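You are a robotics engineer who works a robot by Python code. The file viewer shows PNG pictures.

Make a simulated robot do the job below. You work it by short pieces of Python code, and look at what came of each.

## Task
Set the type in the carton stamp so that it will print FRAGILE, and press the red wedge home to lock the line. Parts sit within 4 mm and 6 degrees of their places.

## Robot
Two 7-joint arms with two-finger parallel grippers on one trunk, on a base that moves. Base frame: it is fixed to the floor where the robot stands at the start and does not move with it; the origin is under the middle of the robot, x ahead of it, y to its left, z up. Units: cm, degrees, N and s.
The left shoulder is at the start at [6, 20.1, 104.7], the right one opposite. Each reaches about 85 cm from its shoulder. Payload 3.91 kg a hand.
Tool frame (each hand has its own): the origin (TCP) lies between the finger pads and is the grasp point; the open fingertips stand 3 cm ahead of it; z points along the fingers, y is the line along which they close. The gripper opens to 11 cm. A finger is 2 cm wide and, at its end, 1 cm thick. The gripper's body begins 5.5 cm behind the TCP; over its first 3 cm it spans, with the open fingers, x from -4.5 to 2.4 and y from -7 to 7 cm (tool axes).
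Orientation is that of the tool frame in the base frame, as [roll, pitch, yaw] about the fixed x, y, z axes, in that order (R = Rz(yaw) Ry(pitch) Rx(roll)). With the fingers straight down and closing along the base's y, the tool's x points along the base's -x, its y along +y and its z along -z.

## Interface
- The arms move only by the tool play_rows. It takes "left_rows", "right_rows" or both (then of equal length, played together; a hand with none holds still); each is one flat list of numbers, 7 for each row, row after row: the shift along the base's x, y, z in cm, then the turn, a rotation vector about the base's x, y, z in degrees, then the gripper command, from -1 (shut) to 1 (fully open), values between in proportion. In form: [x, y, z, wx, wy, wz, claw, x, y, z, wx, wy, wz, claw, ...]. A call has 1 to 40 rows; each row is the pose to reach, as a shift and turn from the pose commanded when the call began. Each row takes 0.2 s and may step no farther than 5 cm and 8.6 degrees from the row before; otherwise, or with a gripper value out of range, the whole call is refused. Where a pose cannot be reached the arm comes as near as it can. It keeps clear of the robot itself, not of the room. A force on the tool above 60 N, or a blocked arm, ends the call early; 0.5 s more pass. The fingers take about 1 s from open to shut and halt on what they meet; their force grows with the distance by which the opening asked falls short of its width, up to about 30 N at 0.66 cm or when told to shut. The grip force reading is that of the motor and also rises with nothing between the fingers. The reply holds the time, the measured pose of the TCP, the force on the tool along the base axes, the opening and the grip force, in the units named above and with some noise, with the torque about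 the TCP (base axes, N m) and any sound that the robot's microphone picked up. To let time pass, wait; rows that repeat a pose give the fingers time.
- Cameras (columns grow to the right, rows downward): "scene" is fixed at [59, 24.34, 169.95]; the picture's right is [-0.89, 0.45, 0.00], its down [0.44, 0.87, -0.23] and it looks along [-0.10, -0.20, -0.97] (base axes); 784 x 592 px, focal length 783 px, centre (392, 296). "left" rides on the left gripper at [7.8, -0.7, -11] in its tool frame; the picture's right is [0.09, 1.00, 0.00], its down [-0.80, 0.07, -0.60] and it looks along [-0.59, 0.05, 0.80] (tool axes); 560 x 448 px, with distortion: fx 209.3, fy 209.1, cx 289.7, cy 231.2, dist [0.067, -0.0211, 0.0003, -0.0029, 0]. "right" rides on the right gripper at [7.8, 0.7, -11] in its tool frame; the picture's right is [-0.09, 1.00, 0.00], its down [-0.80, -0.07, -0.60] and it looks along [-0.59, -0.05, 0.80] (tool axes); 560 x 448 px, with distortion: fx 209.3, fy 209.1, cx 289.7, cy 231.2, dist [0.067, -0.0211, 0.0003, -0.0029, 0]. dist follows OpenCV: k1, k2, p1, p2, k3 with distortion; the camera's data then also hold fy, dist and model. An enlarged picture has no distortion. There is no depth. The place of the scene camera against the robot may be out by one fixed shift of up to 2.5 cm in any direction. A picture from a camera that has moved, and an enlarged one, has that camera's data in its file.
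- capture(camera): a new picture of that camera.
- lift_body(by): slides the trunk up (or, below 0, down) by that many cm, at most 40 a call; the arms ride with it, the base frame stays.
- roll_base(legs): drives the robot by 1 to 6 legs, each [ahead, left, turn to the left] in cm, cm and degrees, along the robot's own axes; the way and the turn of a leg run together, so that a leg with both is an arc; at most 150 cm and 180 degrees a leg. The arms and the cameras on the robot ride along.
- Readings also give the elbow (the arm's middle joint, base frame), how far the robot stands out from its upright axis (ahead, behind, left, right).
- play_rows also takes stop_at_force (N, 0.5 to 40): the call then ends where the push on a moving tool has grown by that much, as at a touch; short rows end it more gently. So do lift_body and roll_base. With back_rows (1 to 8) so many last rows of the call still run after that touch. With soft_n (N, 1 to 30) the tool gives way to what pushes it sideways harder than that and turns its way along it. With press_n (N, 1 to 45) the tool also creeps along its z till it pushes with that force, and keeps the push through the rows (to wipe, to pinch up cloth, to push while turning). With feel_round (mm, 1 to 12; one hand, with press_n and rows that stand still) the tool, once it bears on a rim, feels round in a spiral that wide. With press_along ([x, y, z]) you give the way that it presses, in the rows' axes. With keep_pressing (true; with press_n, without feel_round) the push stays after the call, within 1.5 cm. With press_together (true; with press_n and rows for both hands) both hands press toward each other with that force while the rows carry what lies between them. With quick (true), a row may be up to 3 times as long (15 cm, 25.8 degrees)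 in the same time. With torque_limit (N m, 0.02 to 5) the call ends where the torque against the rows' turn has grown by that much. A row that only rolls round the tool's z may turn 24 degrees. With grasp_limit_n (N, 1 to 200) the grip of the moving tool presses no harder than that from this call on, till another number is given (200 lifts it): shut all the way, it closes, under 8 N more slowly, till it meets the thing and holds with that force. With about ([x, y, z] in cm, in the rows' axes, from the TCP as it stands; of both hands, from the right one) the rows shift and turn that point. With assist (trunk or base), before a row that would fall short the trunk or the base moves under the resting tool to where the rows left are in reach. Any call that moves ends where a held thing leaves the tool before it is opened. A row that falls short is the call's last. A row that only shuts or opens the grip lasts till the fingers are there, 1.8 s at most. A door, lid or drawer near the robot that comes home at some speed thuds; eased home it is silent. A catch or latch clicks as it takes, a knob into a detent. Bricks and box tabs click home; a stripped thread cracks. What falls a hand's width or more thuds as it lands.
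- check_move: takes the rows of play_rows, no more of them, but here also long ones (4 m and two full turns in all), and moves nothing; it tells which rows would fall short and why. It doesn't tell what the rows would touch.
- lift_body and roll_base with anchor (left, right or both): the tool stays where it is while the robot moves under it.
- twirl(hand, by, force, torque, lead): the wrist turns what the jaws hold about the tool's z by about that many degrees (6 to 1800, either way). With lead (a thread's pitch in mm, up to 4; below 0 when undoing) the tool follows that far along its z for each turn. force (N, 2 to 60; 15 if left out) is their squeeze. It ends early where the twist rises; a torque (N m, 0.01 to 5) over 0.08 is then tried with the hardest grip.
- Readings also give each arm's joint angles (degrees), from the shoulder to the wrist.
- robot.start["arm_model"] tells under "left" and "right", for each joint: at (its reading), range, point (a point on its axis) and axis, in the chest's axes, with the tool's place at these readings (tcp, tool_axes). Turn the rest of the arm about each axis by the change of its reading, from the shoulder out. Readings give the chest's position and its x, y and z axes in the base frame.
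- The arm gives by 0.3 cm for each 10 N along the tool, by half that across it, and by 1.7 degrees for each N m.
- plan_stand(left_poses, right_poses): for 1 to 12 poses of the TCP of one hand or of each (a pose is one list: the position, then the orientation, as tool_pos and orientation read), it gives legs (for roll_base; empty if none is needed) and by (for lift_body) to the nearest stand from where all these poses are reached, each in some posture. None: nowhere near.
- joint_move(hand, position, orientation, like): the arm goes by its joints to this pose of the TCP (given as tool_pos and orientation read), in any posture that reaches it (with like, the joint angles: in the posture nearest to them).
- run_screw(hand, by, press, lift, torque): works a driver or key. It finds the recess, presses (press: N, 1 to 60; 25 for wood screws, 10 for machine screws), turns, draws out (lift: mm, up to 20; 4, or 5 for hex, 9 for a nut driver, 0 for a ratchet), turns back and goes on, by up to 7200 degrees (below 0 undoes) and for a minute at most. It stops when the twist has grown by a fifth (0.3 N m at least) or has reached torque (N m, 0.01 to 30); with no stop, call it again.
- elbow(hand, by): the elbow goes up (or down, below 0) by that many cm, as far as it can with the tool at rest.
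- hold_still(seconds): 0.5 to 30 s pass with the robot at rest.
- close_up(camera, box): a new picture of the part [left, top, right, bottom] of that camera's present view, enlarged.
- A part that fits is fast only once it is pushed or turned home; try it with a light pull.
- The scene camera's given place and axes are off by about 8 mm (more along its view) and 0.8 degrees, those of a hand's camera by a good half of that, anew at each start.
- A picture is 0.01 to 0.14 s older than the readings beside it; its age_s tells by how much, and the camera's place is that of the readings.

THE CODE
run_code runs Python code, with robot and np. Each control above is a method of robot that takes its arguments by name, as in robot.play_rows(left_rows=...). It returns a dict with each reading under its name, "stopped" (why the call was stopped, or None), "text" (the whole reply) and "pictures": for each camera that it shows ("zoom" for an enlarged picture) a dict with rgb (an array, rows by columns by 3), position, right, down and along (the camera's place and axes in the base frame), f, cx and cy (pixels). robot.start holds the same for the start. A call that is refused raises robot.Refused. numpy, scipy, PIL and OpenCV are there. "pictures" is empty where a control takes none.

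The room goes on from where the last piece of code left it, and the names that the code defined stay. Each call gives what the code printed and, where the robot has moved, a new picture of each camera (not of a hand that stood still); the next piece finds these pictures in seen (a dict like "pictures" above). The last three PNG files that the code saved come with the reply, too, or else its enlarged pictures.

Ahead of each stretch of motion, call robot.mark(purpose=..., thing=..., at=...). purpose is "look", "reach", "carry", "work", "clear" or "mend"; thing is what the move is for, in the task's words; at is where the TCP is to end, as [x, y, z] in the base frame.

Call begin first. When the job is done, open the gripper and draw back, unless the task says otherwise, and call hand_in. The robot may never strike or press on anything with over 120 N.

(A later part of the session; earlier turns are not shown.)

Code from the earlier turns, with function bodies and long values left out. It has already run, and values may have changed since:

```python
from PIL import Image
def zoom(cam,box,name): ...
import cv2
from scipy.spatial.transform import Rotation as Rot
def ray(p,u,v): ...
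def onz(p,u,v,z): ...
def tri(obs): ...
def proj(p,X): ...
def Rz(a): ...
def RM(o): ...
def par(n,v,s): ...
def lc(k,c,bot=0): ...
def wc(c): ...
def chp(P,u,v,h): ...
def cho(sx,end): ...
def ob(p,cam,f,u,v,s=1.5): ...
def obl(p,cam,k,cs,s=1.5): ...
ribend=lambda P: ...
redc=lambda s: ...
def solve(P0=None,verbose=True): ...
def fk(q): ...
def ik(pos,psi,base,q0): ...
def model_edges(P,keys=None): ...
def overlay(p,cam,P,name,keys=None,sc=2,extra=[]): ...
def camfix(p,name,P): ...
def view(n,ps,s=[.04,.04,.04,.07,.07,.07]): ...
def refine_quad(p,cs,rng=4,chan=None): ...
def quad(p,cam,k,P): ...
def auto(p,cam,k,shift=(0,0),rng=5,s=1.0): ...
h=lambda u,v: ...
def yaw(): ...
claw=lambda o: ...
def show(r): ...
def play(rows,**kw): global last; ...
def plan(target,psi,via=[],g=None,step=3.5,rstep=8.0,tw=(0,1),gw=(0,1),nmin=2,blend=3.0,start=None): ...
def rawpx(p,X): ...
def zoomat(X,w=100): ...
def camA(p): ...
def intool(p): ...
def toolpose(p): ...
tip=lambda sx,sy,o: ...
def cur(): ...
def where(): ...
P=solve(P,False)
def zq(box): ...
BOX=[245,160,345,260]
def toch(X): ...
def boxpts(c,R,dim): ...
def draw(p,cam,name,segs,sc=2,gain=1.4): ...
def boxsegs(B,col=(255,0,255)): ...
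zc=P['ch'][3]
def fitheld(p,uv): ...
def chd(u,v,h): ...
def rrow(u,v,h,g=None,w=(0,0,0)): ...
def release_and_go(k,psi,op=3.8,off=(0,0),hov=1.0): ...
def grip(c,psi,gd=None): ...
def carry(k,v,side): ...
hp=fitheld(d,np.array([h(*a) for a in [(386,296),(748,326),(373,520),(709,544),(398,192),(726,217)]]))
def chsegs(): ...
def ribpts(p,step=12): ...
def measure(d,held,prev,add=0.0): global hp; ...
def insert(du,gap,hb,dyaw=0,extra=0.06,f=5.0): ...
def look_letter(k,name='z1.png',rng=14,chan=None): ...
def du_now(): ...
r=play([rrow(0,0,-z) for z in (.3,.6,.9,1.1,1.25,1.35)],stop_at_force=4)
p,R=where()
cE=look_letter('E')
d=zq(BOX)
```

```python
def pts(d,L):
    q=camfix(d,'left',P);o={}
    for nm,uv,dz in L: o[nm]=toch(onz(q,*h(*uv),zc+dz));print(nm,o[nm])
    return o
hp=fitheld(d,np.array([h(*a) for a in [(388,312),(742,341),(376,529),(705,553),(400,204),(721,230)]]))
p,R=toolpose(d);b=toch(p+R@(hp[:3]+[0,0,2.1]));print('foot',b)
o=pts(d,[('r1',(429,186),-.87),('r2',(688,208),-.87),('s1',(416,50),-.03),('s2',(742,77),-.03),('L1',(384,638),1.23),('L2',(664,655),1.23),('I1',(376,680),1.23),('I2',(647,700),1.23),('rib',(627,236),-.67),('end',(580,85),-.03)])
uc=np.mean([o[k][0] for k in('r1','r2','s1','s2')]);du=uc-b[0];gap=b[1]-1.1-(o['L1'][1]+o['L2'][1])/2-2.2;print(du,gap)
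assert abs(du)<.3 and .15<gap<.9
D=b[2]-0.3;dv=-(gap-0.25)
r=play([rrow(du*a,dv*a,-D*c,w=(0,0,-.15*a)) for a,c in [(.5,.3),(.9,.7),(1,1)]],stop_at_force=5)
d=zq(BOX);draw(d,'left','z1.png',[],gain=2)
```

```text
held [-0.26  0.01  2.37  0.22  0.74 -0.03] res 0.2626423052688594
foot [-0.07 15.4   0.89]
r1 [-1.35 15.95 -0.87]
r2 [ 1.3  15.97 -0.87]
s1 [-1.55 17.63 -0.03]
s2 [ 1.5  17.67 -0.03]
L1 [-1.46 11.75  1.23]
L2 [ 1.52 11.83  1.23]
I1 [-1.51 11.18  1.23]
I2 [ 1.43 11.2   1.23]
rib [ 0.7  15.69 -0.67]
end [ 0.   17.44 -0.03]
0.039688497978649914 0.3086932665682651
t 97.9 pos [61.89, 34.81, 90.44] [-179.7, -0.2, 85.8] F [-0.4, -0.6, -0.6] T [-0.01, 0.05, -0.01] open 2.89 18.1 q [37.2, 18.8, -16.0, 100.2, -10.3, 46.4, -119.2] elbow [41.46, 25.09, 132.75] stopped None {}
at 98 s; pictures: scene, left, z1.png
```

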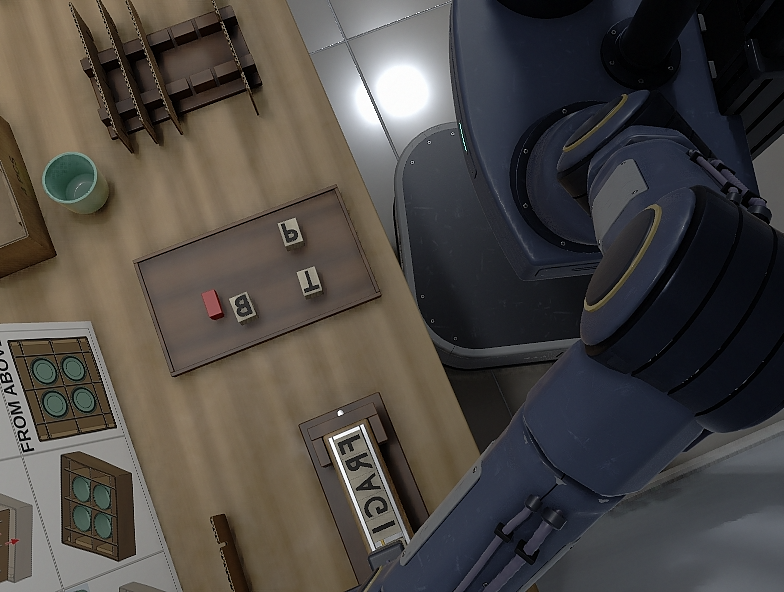

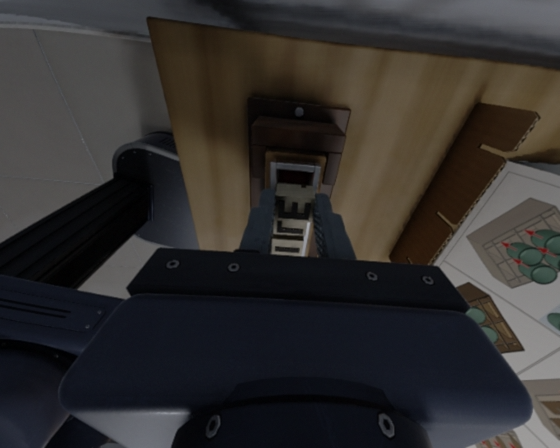

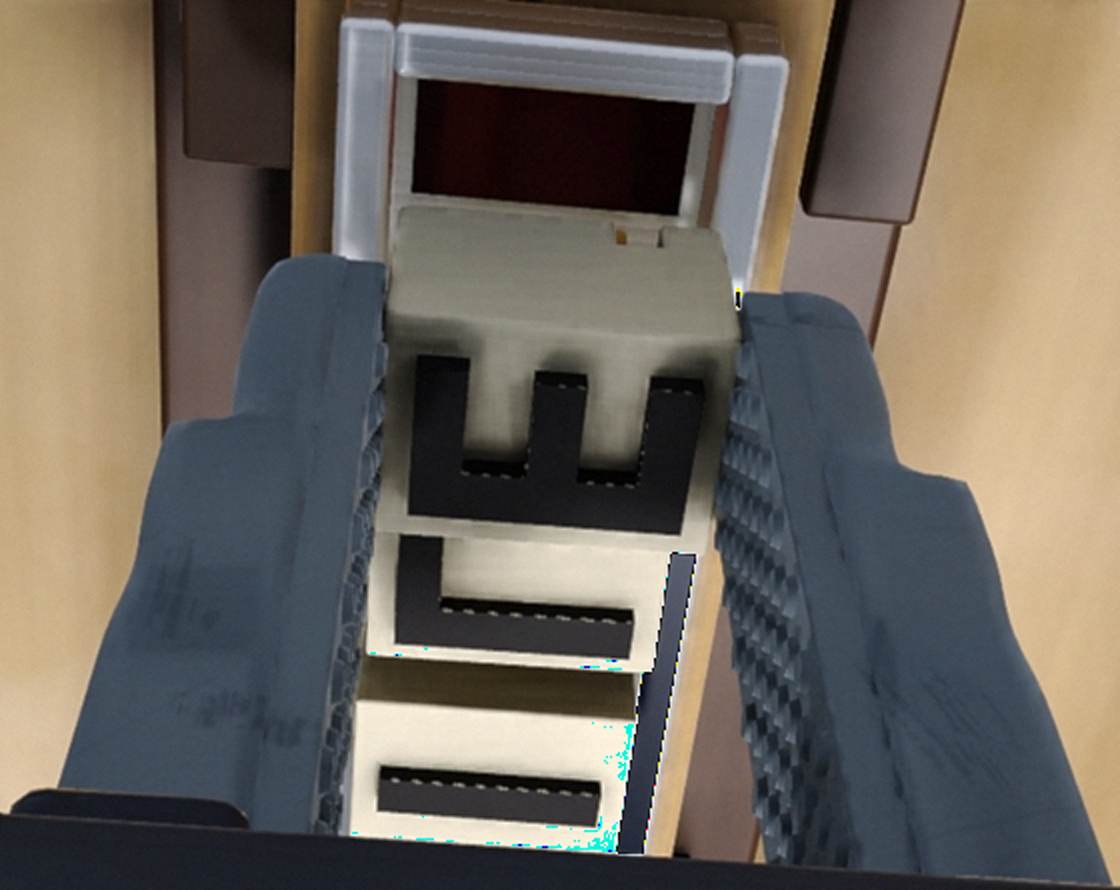

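```python
p,R=toolpose(d);b=toch(p+R@(hp[:3]+[0,0,2.1]));print('foot',b,Rot.from_matrix(R).as_euler('xyz',degrees=True))
o=pts(d,[('r1',(411,191),-.87),('r2',(678,215),-.87),('s1',(395,50),-.03),('s2',(734,80),-.03),('L1',(366,654),1.23),('L2',(653,673),1.23)])
uc=np.mean([o[k][0] for k in('r1','r2','s1','s2')]);du=uc-b[0];gap=b[1]-1.1-(o['L1'][1]+o['L2'][1])/2-2.2;print(du,gap)
```

```text
foot [ 0.03 15.29  0.53] [-179.64   -0.1    85.83]
r1 [-1.43 15.92 -0.87]
r2 [ 1.26 15.93 -0.87]
s1 [-1.63 17.62 -0.03]
s2 [ 1.47 17.65 -0.03]
L1 [-1.52 11.68  1.23]
L2 [ 1.48 11.74  1.23]
-0.113341274708231 0.2775088594858799
at 98 s; pictures: none, as the robot has not moved
```

```python
w=(0,0,-.2);D=b[2]+.87-.15
rows=[rrow(-.09,0,-.15,w=w),rrow(-.09,0,-.45,w=w),rrow(-.09,0,-.8,w=w),rrow(-.09,-.03,-D+.1,w=w),rrow(-.09,-.25,-D,w=w),rrow(-.09,-.55,-D,w=w),rrow(-.09,-.8,-D,w=w),rrow(-.09,-.92,-D-.03,w=w),rrow(-.09,-.97,-D-.1,w=w)]
r=play(rows,stop_at_force=5);p,R=where();print('bottom',toch(p+R@(hp[:3]+[0,0,2.1])),toch(np.array(r['left_tool_pos'])+R@(hp[:3]+[0,0,2.1])))
d=zq(BOX);draw(d,'left','z1.png',[])
```

```text
t 100.2 pos [61.71, 33.9, 89.03] [180.0, 0.1, 85.5] F [0.7, 2.4, -0.3] T [0.07, -0.02, 0.0] open 2.89 17.2 q [37.0, 19.6, -15.7, 102.5, -10.4, 43.1, -118.6] elbow [42.08, 25.12, 132.44] stopped None {}
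cam-derived [61.61 33.86 88.97] [179.93 359.89  85.43]
bottom [ 0.01 14.2  -0.95] [ 0.11 14.24 -0.89]
at 100 s; pictures: scene, left, z1.png
```

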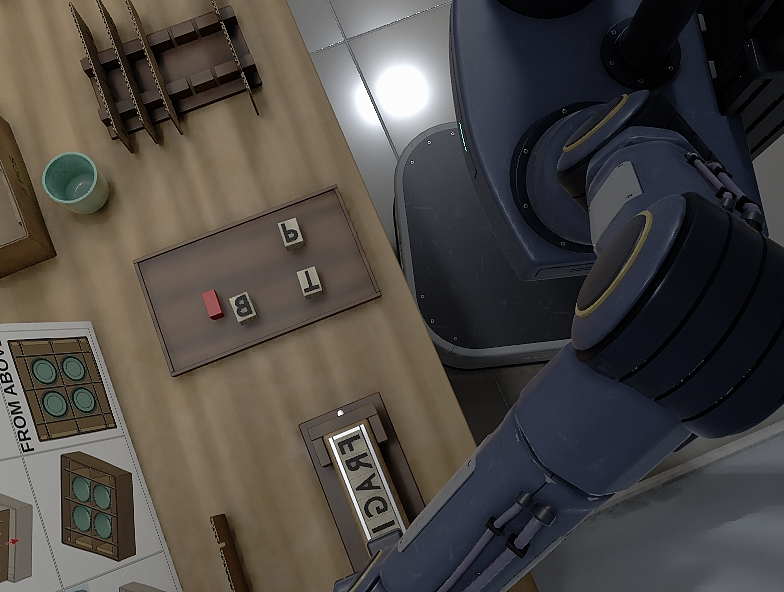

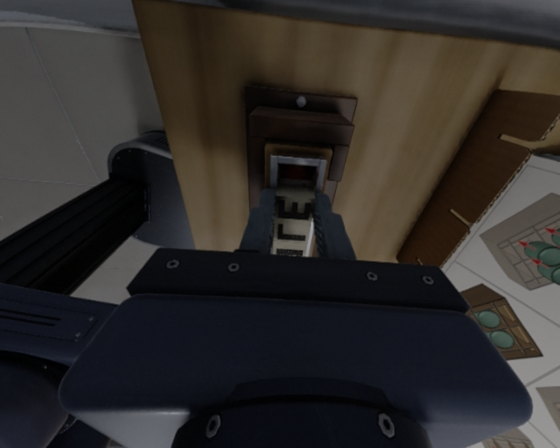

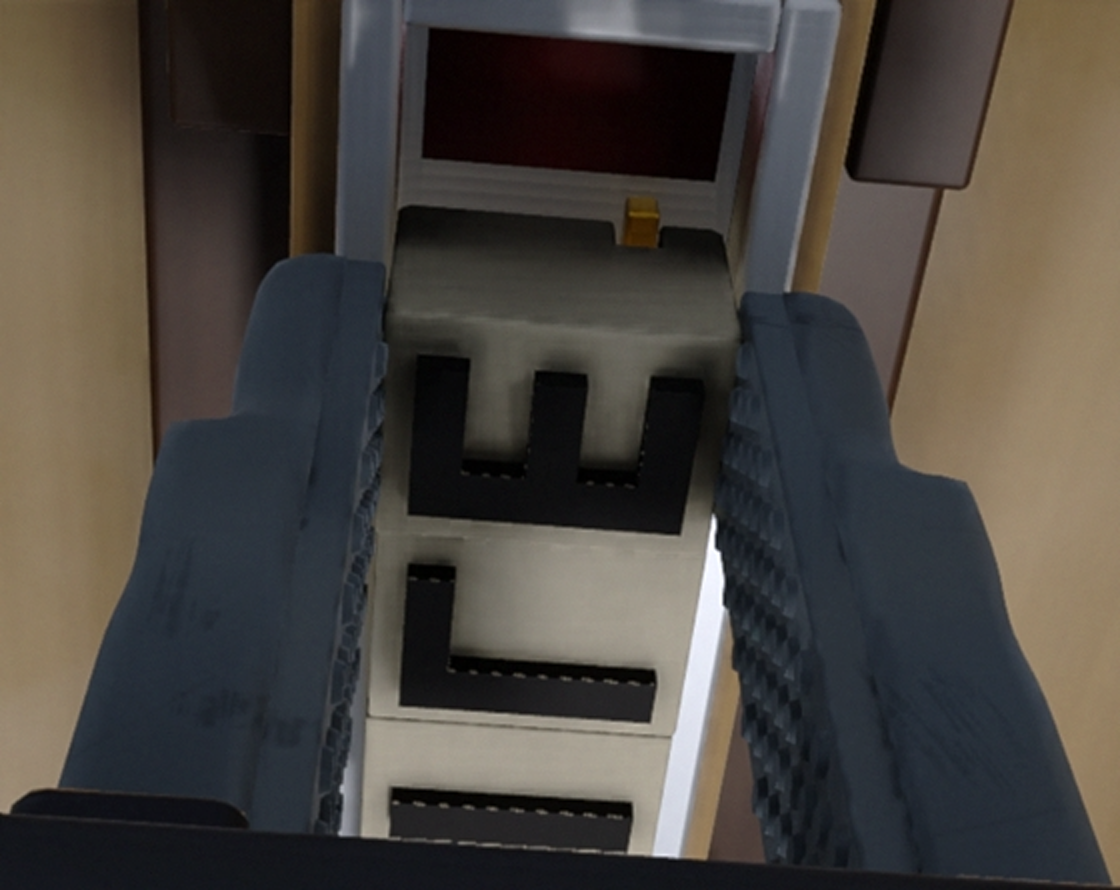

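```python
release_and_go('w',(P['w'][2]+90)%360,off=(-.2,.02))
cw=look_letter('w',chan=[1,-.5,0])
s=zoom('scene',[265,420,493,592],'z3.png')
```

```text
t 100.9 pos [61.76, 33.9, 89.02] [-180.0, 0.0, 85.3] F [0.5, 0.2, 0.1] T [0.01, 0.0, 0.0] open 3.81 0.1 q [36.9, 19.7, -15.7, 102.4, -10.5, 43.2, -118.5] elbow [42.01, 25.47, 132.14] stopped None {'left_mean force': [0.01, 0.35, 0.13], 'right_mean force': [-0.26, 0.14, -0.22]}
17
t 104.7 pos [67.52, -1.32, 84.91] [179.9, 0.1, 174.5] F [0.2, 0.8, 1.3] T [-0.02, -0.01, -0.02] open 3.81 0.1 q [-14.1, 43.8, -21.6, 98.9, -8.5, 38.9, 19.8] elbow [49.7, 6.87, 129.55] stopped None {}
cam-derived [67.51 -1.39 84.77] [180.01 359.86 174.56]
w seen [67.81 -1.5  80.8 ] 84.1937162542626 size 2.984500416070988 1.5724786480821054 model [67.96 -1.51 84.41 80.71]
at 105 s; pictures: scene, left, z1.png, z3.png
```

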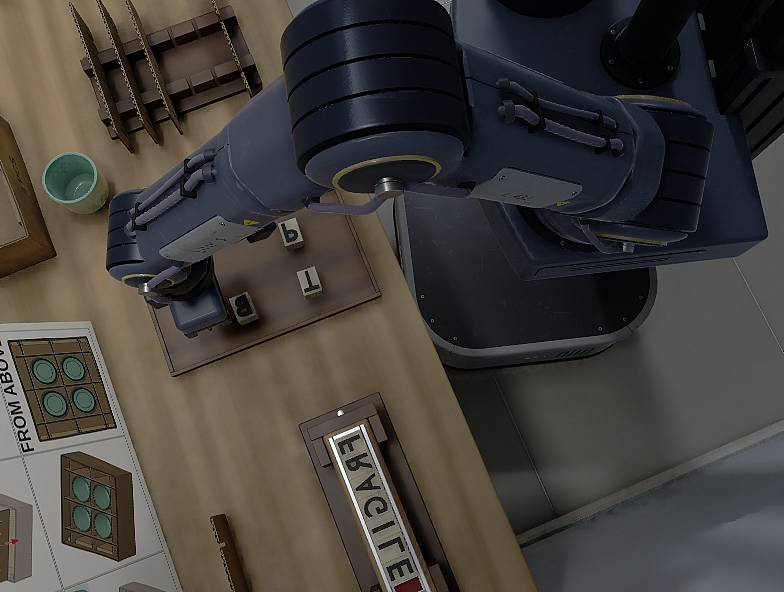

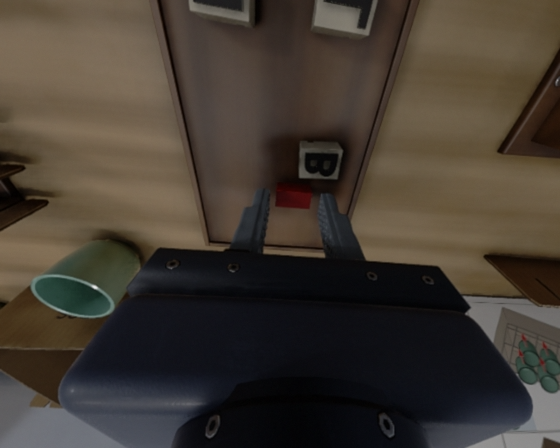

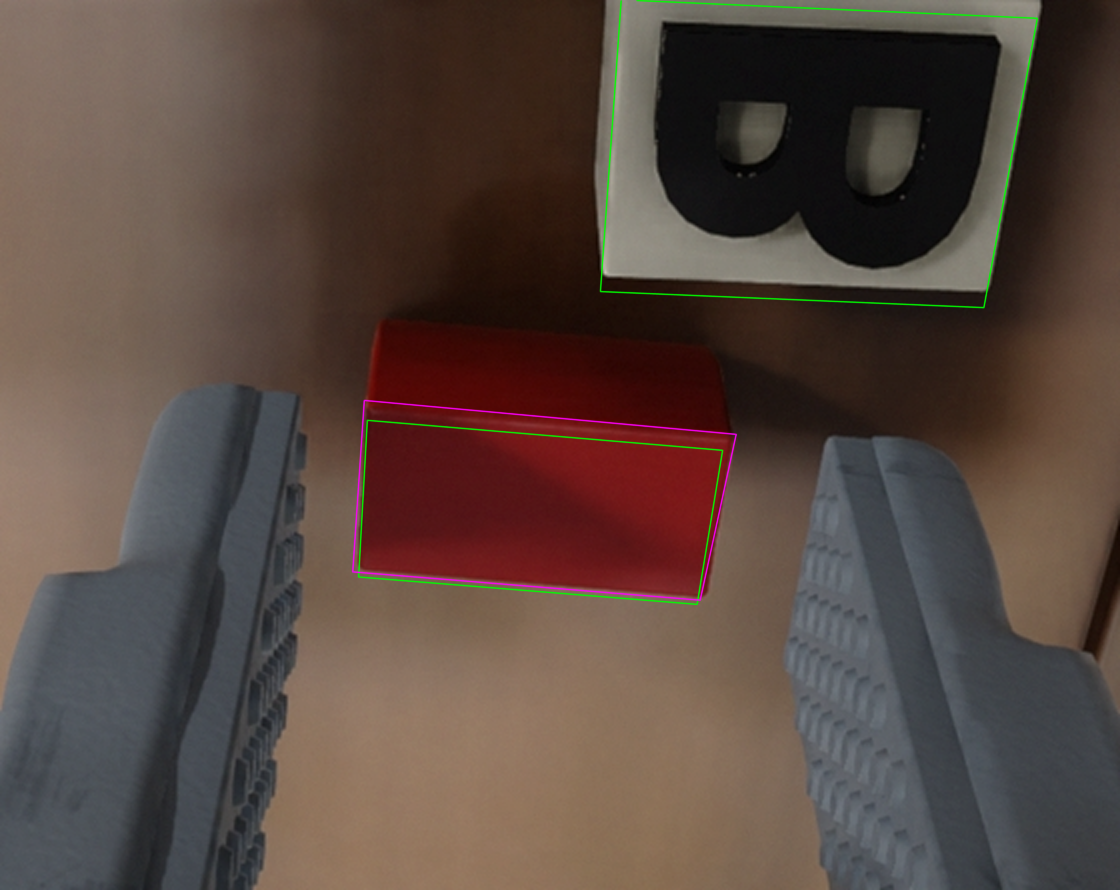

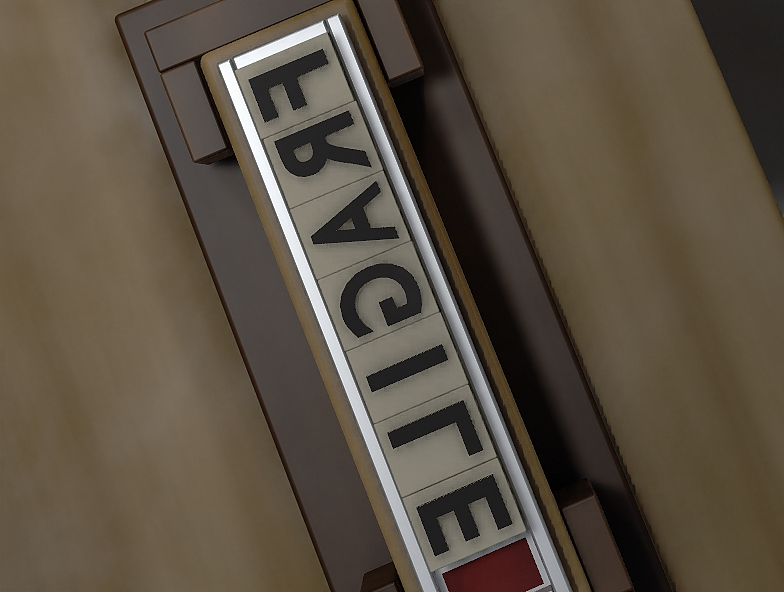

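```python
zg=P['zt'][0]+3-0.95
r=play(plan([67.85-.2,-1.48,zg],174.4,step=.6),stop_at_force=6);assert not r['stopped']
where();r=play([[0,0,0,0,0,0,-1]],grasp_limit_n=200);print(r['text'][:400])
dg=zq(BOX);draw(dg,'left','z2.png',[],gain=1.8)
assert 2.5<r['left_opening']<3.1
carry('w',16.55,90)
d=zq(BOX);draw(d,'left','z1.png',[],gain=1.6)
```

```text
t 106.2 pos [67.86, -1.49, 82.95] [180.0, 0.1, 174.5] F [0.2, -0.1, -0.8] T [0.01, 0.03, -0.01] open 3.81 0.1 q [-12.8, 46.4, -21.2, 98.4, -8.3, 36.5, 19.5] elbow [50.79, 6.59, 128.36] stopped None {}
cam-derived [67.8  -1.47 82.95] [179.96 360.   174.43]
t 107.0 pos [67.86, -1.48, 82.98] [180.0, 0.0, 174.5] F [-1.1, 0.2, 0.1] T [-0.01, -0.02, -0.02] open 2.88 30.1 q [-12.8, 46.4, -21.2, 98.4, -8.3, 36.6, 19.5] elbow [50.79, 6.59, 128.36] stopped None {'left_mean force': [0.0, -0.21, -0.07], 'right_mean force': [-0.1, -0.14, -0.17]}
time: 107.0
left_tool_pos: [67.86, -1.48, 82.98]
left_orientation: [180.0, 0.0, 174.5]
left_ft_force: [-1.1, 0.2, 0.1]
left_mean force: [0.0, -0.21, -0.07]
left_wrist_torque: [-0.01, -0.02, -0.02]
left_opening: 2.88
left_grasp_force: 30.1
left_joint angles: [-12.8, 46.4, -21.2, 98.4, -8.3, 36.6, 19.5]
left_elbow: [50.79, 6.59, 128.36]
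right_tool_pos: [44.35, -27.94, 113.22]
right_orientation: [179
17
t 110.9 pos [61.83, 36.0, 91.2] [-179.9, 0.1, 85.5] F [0.6, 0.5, -0.4] T [0.02, -0.01, 0.0] open 2.88 30.1 q [36.7, 18.3, -18.3, 98.8, -8.2, 47.9, -122.8] elbow [41.08, 25.25, 132.86] stopped None {}
cam-derived [61.72 35.92 91.15] [180.02 360.    85.4 ]
at 111 s; pictures: scene, left, z2.png, z1.png
```

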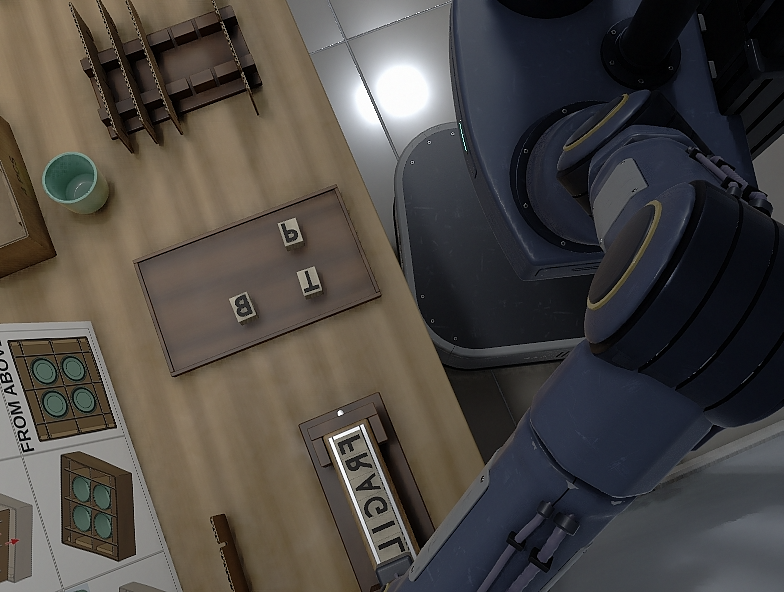

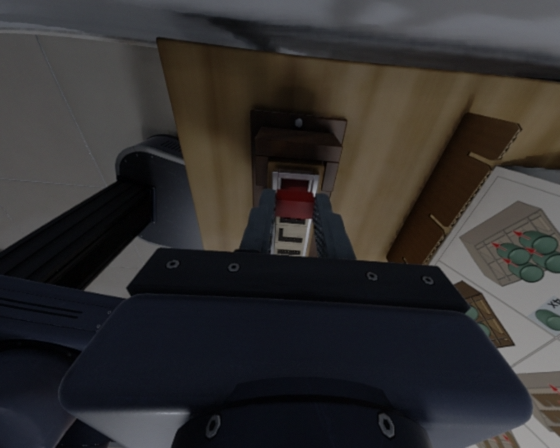

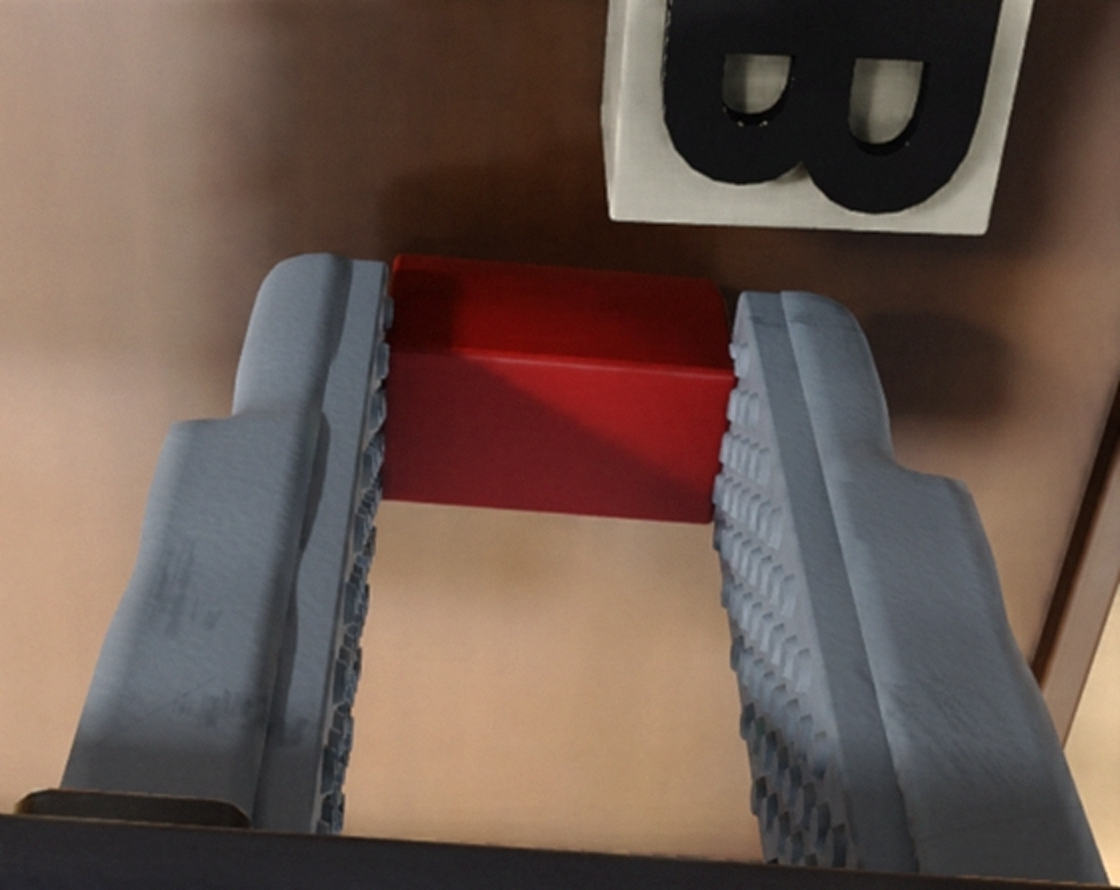

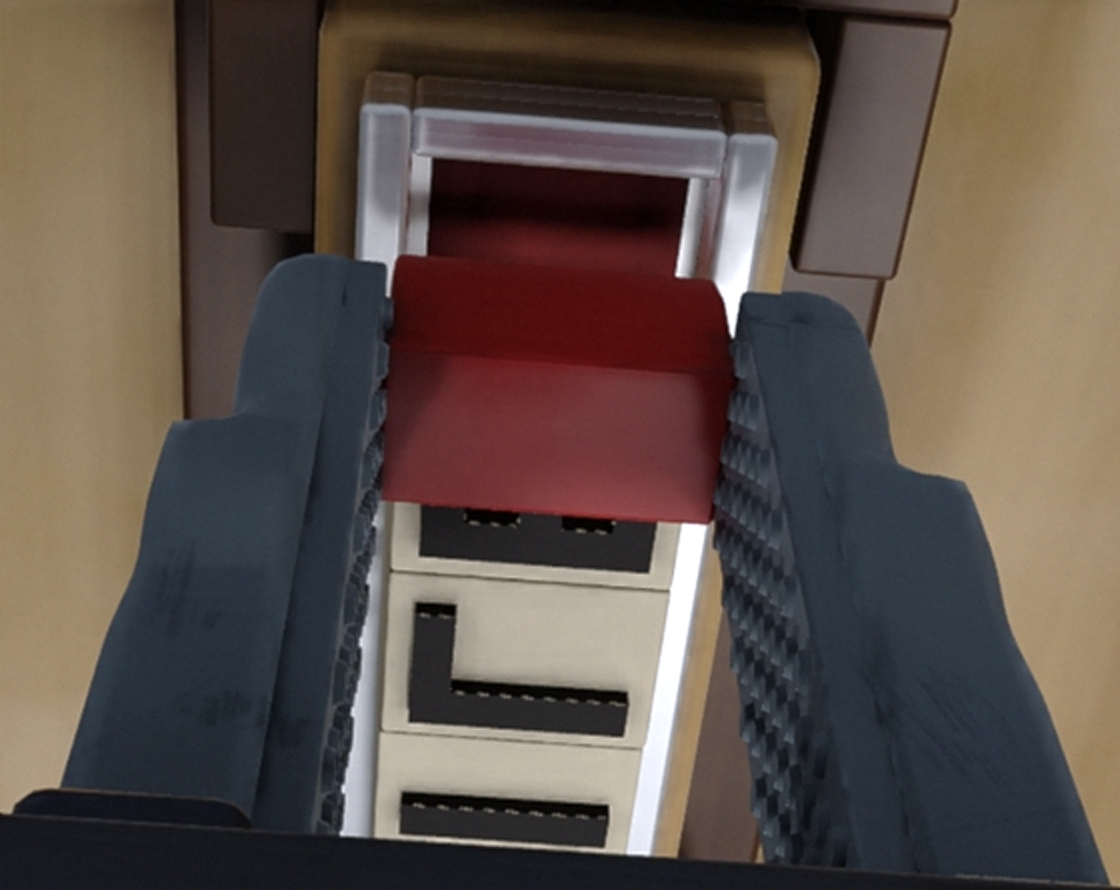

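```python
qt=camfix(intool(dg),'left',P)
for zt_ in (2.1,2.25,2.4):
    X=[onz(qt,*h(*uv),zt_) for uv in [(387,346),(734,374),(382,499),(713,523)]];Bq=[onz(qt,*h(*uv),zt_) for uv in [(611,220),(988,236)]]
    print(zt_,np.round(X,2).tolist(),'B len',np.linalg.norm(Bq[0]-Bq[1]))
for zb in (3.8,4.0,4.25): print(zb,[onz(qt,*h(*uv),zb) for uv in [(397,255),(717,278)]])
p,R=toolpose(d);print('tcp',toch(p),'tip',toch(p+R@[0,0,4.25]))
o=pts(d,[('r1',(428,240),-.87),('r2',(677,260),-.87),('s1',(412,135),-.03),('s2',(725,160),-.03),('E1',(389,571),1.23),('E2',(669,591),1.23),('end',(565,167),-.03)])
```

```text
2.1 [[0.65, -1.46, 2.1], [0.65, 1.44, 2.1], [-0.85, -1.44, 2.1], [-0.84, 1.49, 2.1]] B len 3.0024977665564916
2.25 [[0.57, -1.47, 2.25], [0.57, 1.46, 2.25], [-0.95, -1.44, 2.25], [-0.93, 1.51, 2.25]] B len 3.035031863596372
2.4 [[0.49, -1.47, 2.4], [0.49, 1.49, 2.4], [-1.04, -1.45, 2.4], [-1.03, 1.54, 2.4]] B len 3.067565960636253
3.8 [array([ 0.67, -1.47,  3.8 ]), array([0.7 , 1.43, 3.8 ])]
4.0 [array([ 0.57, -1.48,  4.  ]), array([0.6 , 1.46, 4.  ])]
4.25 [array([ 0.45, -1.49,  4.25]), array([0.49, 1.5 , 4.25])]
tcp [-0.06 16.51  5.7 ] tip [-0.06 16.51  1.45]
r1 [-1.3  16.05 -0.87]
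r2 [ 1.34 16.06 -0.87]
s1 [-1.51 17.53 -0.03]
s2 [ 1.55 17.55 -0.03]
E1 [-1.46 13.24  1.23]
E2 [ 1.51 13.25  1.23]
end [ 0.   17.34 -0.03]
at 111 s; pictures: none, as the robot has not moved
```

```python
r=play([rrow(.06*a,.10*a,-1.2*c) for a,c in [(.5,.3),(.9,.7),(1,1)]],stop_at_force=5)
d=zq(BOX);draw(d,'left','z1.png',[],gain=1.6)
p,R=toolpose(d);print('foot',toch(p+R@[-.16,0.01,4.25]))
```

```text
t 111.9 pos [61.79, 36.02, 89.79] [-179.9, 0.1, 85.5] F [-0.4, -0.1, -0.3] T [-0.03, 0.0, 0.01] open 2.88 30.1 q [37.5, 20.0, -18.2, 99.1, -7.7, 45.8, -123.3] elbow [42.35, 25.23, 132.49] stopped None {}
foot [ 0.01 16.5   0.09]
at 112 s; pictures: scene, left, z1.png
```

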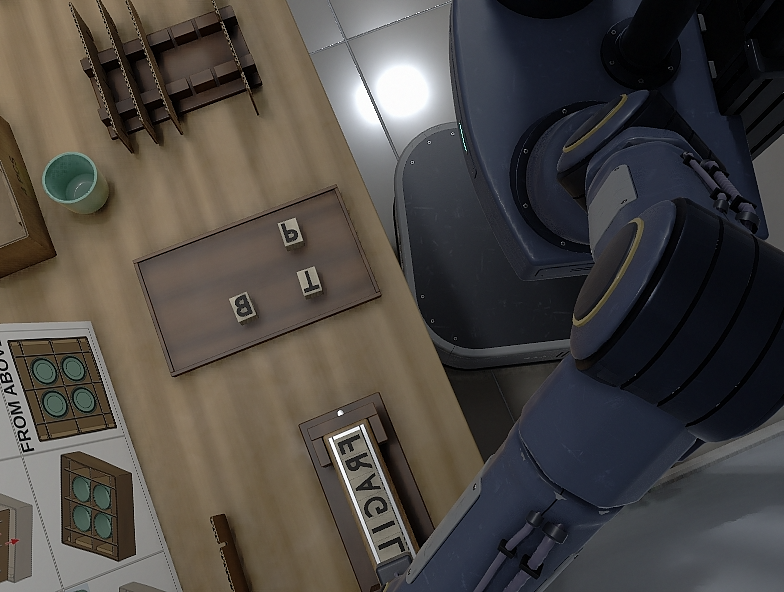

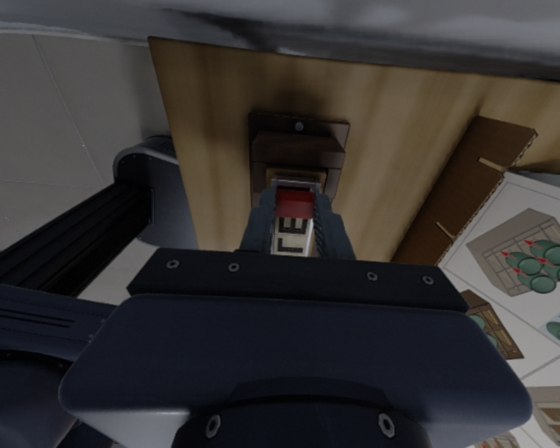

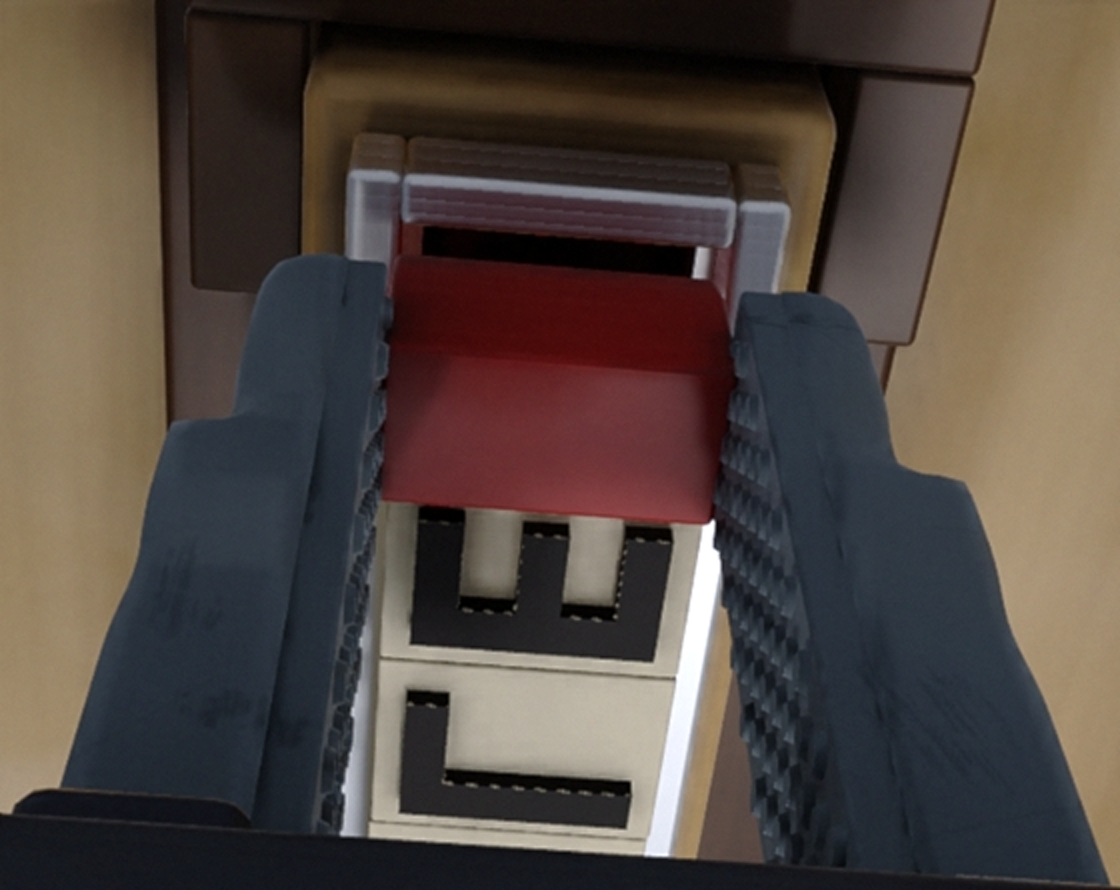

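```python
b=toch(p+R@[-.16,0.01,4.25])
o=pts(d,[('s1',(402,200),-.03),('s2',(735,226),-.03),('E1',(379,657),1.23),('E2',(677,678),1.23),('end',(565,235),-.03)])
du=(o['s1'][0]+o['s2'][0])/2-b[0];dv=o['end'][1]-0.88-b[1];print(du,dv)
assert abs(du)<.15 and abs(dv)<.25
robot.mark(purpose='work',thing='red wedge',at=[float(a) for a in chp(P,0.03,16.6,3.35)])
r=play([rrow(du*.8,dv*.8,-z) for z in (.15,.35,.55,.7,.85,1.0,1.15,1.3)],stop_at_force=8)
print([l for l in r['text'].split('\n') if not l.startswith(('left_','right_','chest','trunk','stands','robot x'))])
p,R=where();print('foot',toch(p+R@[-.16,0.01,4.25]))
d=zq(BOX);draw(d,'left','z1.png',[],gain=1.6)
```

```text
s1 [-1.48 17.6  -0.03]
s2 [ 1.6  17.62 -0.03]
E1 [-1.42 13.28  1.23]
E2 [ 1.58 13.29  1.23]
end [ 0.04 17.39 -0.03]
0.05351729426740704 0.012638246950416487
t 113.7 pos [61.9, 36.13, 88.91] [-179.8, 0.2, 85.3] F [-2.4, -2.4, 7.4] T [0.03, -0.01, 0.01] open 2.88 30.5 q [36.5, 21.5, -20.1, 99.1, -6.0, 44.4, -124.7] elbow [42.65, 25.12, 131.83] stopped None {'heard': 'snap'}
['time: 113.7', "left joints allow a turn about the tool's z of: [60.0, -350.0]", 'heard: snap']
cam-derived [61.87 36.   88.85] [180.12 360.    85.28]
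foot [ 0.09 16.44 -0.85]
at 114 s; pictures: scene, left, z1.png
```

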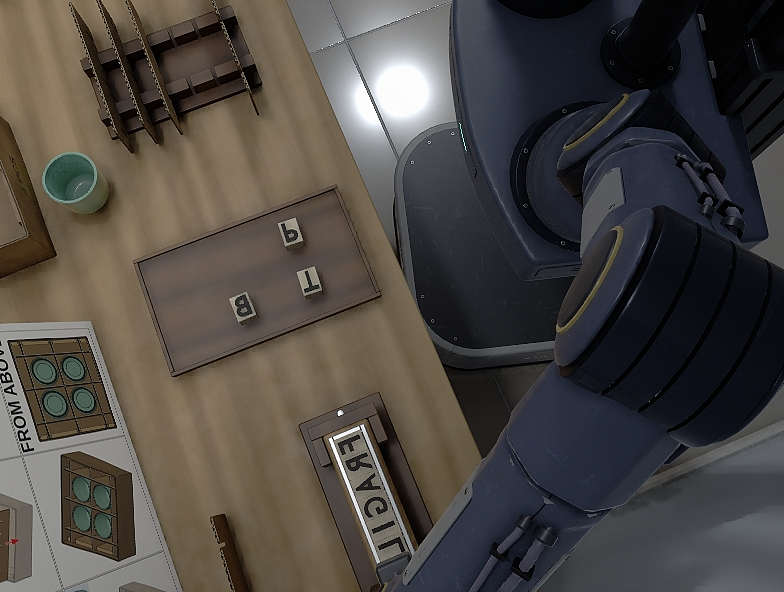

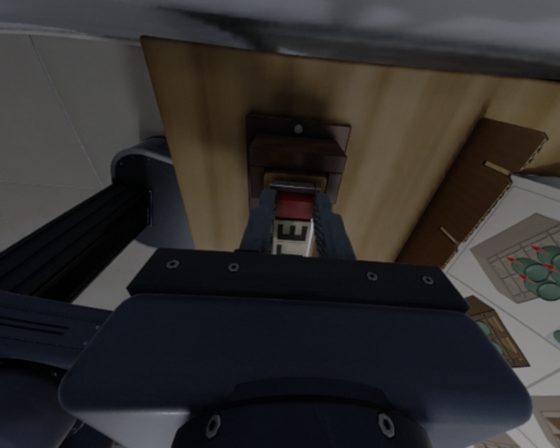

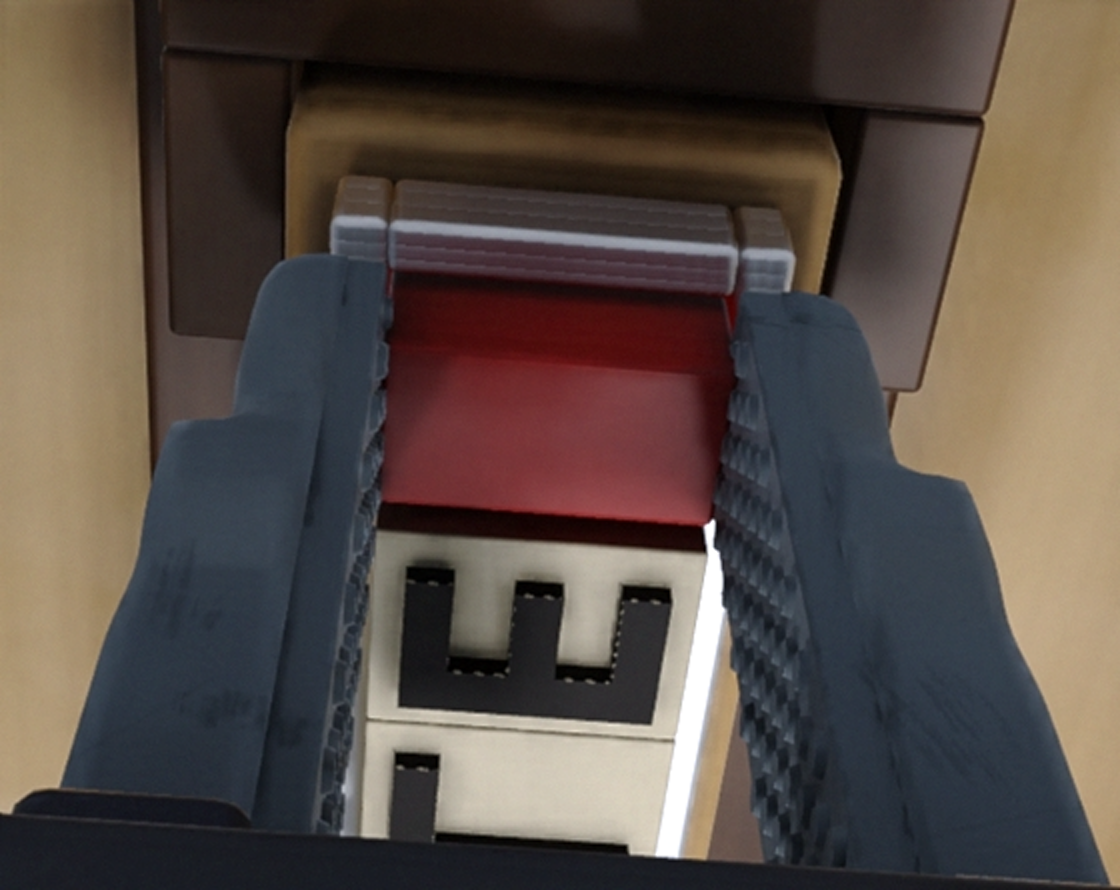

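```python
r=play([rrow(-.02,-.02,-.15),rrow(-.03,-.03,-.3),rrow(-.03,-.03,-.3)])
dp=zq(BOX);draw(dp,'left','z1.png',[],gain=1.6)
fz=r['left_ft_force'][2];up=min(fz*0.03,0.65)+0.15
r=play([rrow(0,0,up*a) for a in (.4,.75,1,1,1)])
du_=zq(BOX);draw(du_,'left','z2.png',[],gain=1.6)
def shift(a,b,box):
    l,t,rr,bb=box;A=a['rgb'][t:bb,l:rr].astype(np.float32).mean(2);B=b['rgb'][t:bb,l:rr].astype(np.float32).mean(2)
    W=np.eye(2,3,dtype=np.float32);cv2.findTransformECC(A,B,W,cv2.MOTION_TRANSLATION);return W[:,2]
for nm,x in (('pressed',dp),('pulled',du_)):
    print(nm,'E glyph',shift(d,x,(195,275,340,380)),'end wall',shift(d,x,(200,75,410,138)),'cradle',shift(d,x,(430,20,530,200)))
```

```text
t 114.4 pos [61.89, 36.13, 88.91] [-179.9, 0.2, 85.3] F [-1.6, -2.3, 15.3] T [-0.06, 0.03, -0.06] open 2.88 30.2 q [36.6, 21.7, -20.0, 99.0, -6.0, 44.4, -124.8] elbow [42.94, 25.4, 131.57] stopped None {}
t 115.5 pos [61.93, 36.1, 88.93] [-179.8, 0.1, 85.3] F [-0.4, -0.5, -2.4] T [0.05, -0.04, 0.02] open 2.88 30.2 q [36.3, 21.4, -20.1, 99.2, -6.3, 44.4, -124.4] elbow [42.69, 25.14, 131.79] stopped None {'left_mean force': [-0.5, 0.37, -0.55], 'right_mean force': [-0.06, -0.28, -0.3]}
pressed E glyph [ 0.07 -0.  ] end wall [-0.06 -0.01] cradle [-0.17  0.03]
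pulled E glyph [ 0.12 -0.02] end wall [0.11 0.09] cradle [-1.92 -1.53]
at 116 s; pictures: scene, z1.png, z2.png
```

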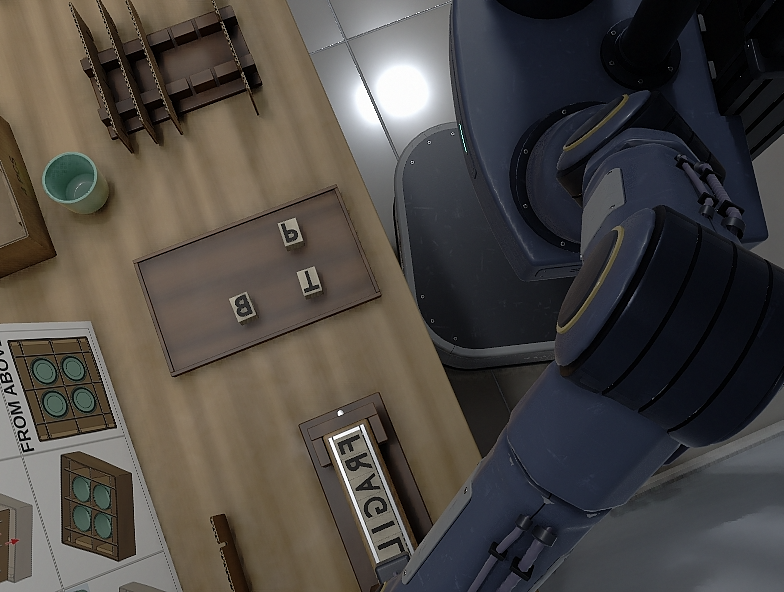

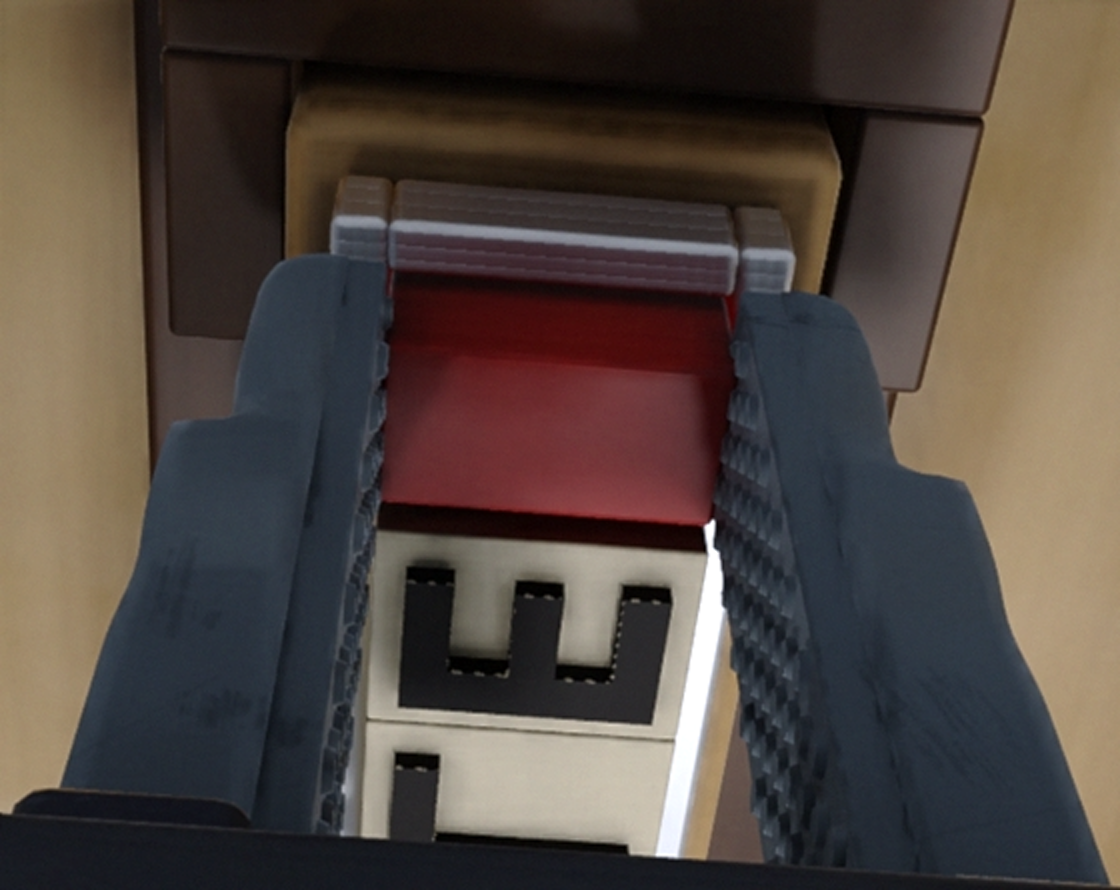

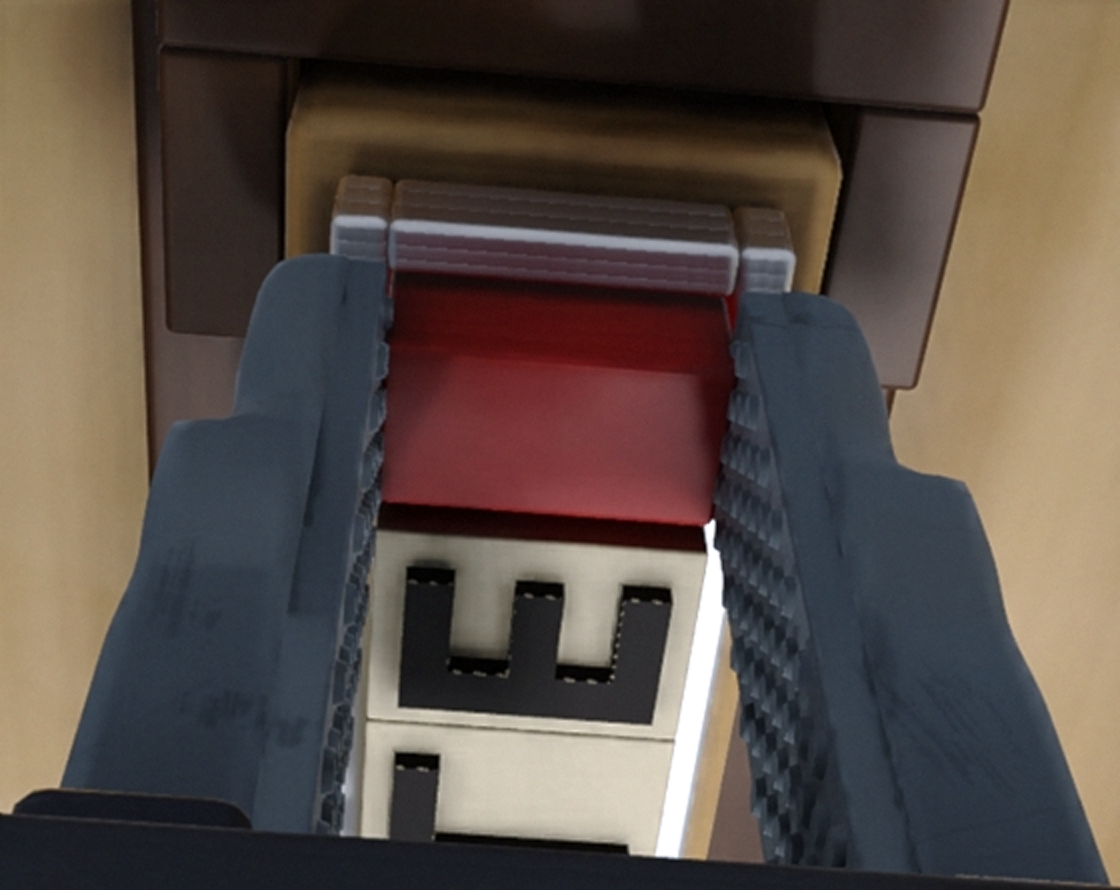

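```python
robot.mark(purpose='clear',thing='red wedge',at=[50,31,102])
r=play([rrow(0,0,-.12),rrow(0,0,-.12,g=claw(4.4))])
p,R=cur()
assert r['left_opening']>3.8
r=play(plan([50,31,102],85.3,via=[[p[0],p[1],p[2]+6]],g=1.0,gw=(.2,.9)))
s=zoom('scene',[265,420,493,592],'z1.png')
# as it would print: rectified top view, mirrored
q=camfix(s,'scene',P)
src=proj(q,np.array([chp(P,2.8,-1,1.3),chp(P,2.8,18.5,1.3),chp(P,-2.8,18.5,1.3),chp(P,-2.8,-1,1.3)])).astype(np.float32)
Hm=cv2.getPerspectiveTransform(src,np.float32([[975,0],[0,0],[0,280],[975,280]]))
top=cv2.warpPerspective(s['rgb'],Hm,(975,280));Image.fromarray(np.vstack([top,top[:,::-1]])).save('z2.png')
```

```text
t 116.2 pos [61.97, 36.05, 88.8] [-179.8, 0.2, 85.3] F [-0.1, -0.3, -0.1] T [0.0, -0.04, 0.02] open 4.39 0.0 q [36.5, 21.6, -20.0, 99.1, -6.2, 44.4, -124.6] elbow [42.91, 25.37, 131.85] stopped None {}
t 118.2 pos [50.07, 30.91, 102.09] [180.0, 0.0, 85.4] F [-0.3, -0.4, -0.3] T [0.0, 0.02, -0.05] open 10.99 0.1 q [28.9, -12.9, -17.7, 116.2, -19.7, 62.5, -113.8] elbow [23.97, 21.64, 137.07] stopped None {}
at 118 s; pictures: scene, left, z1.png, z2.png
```

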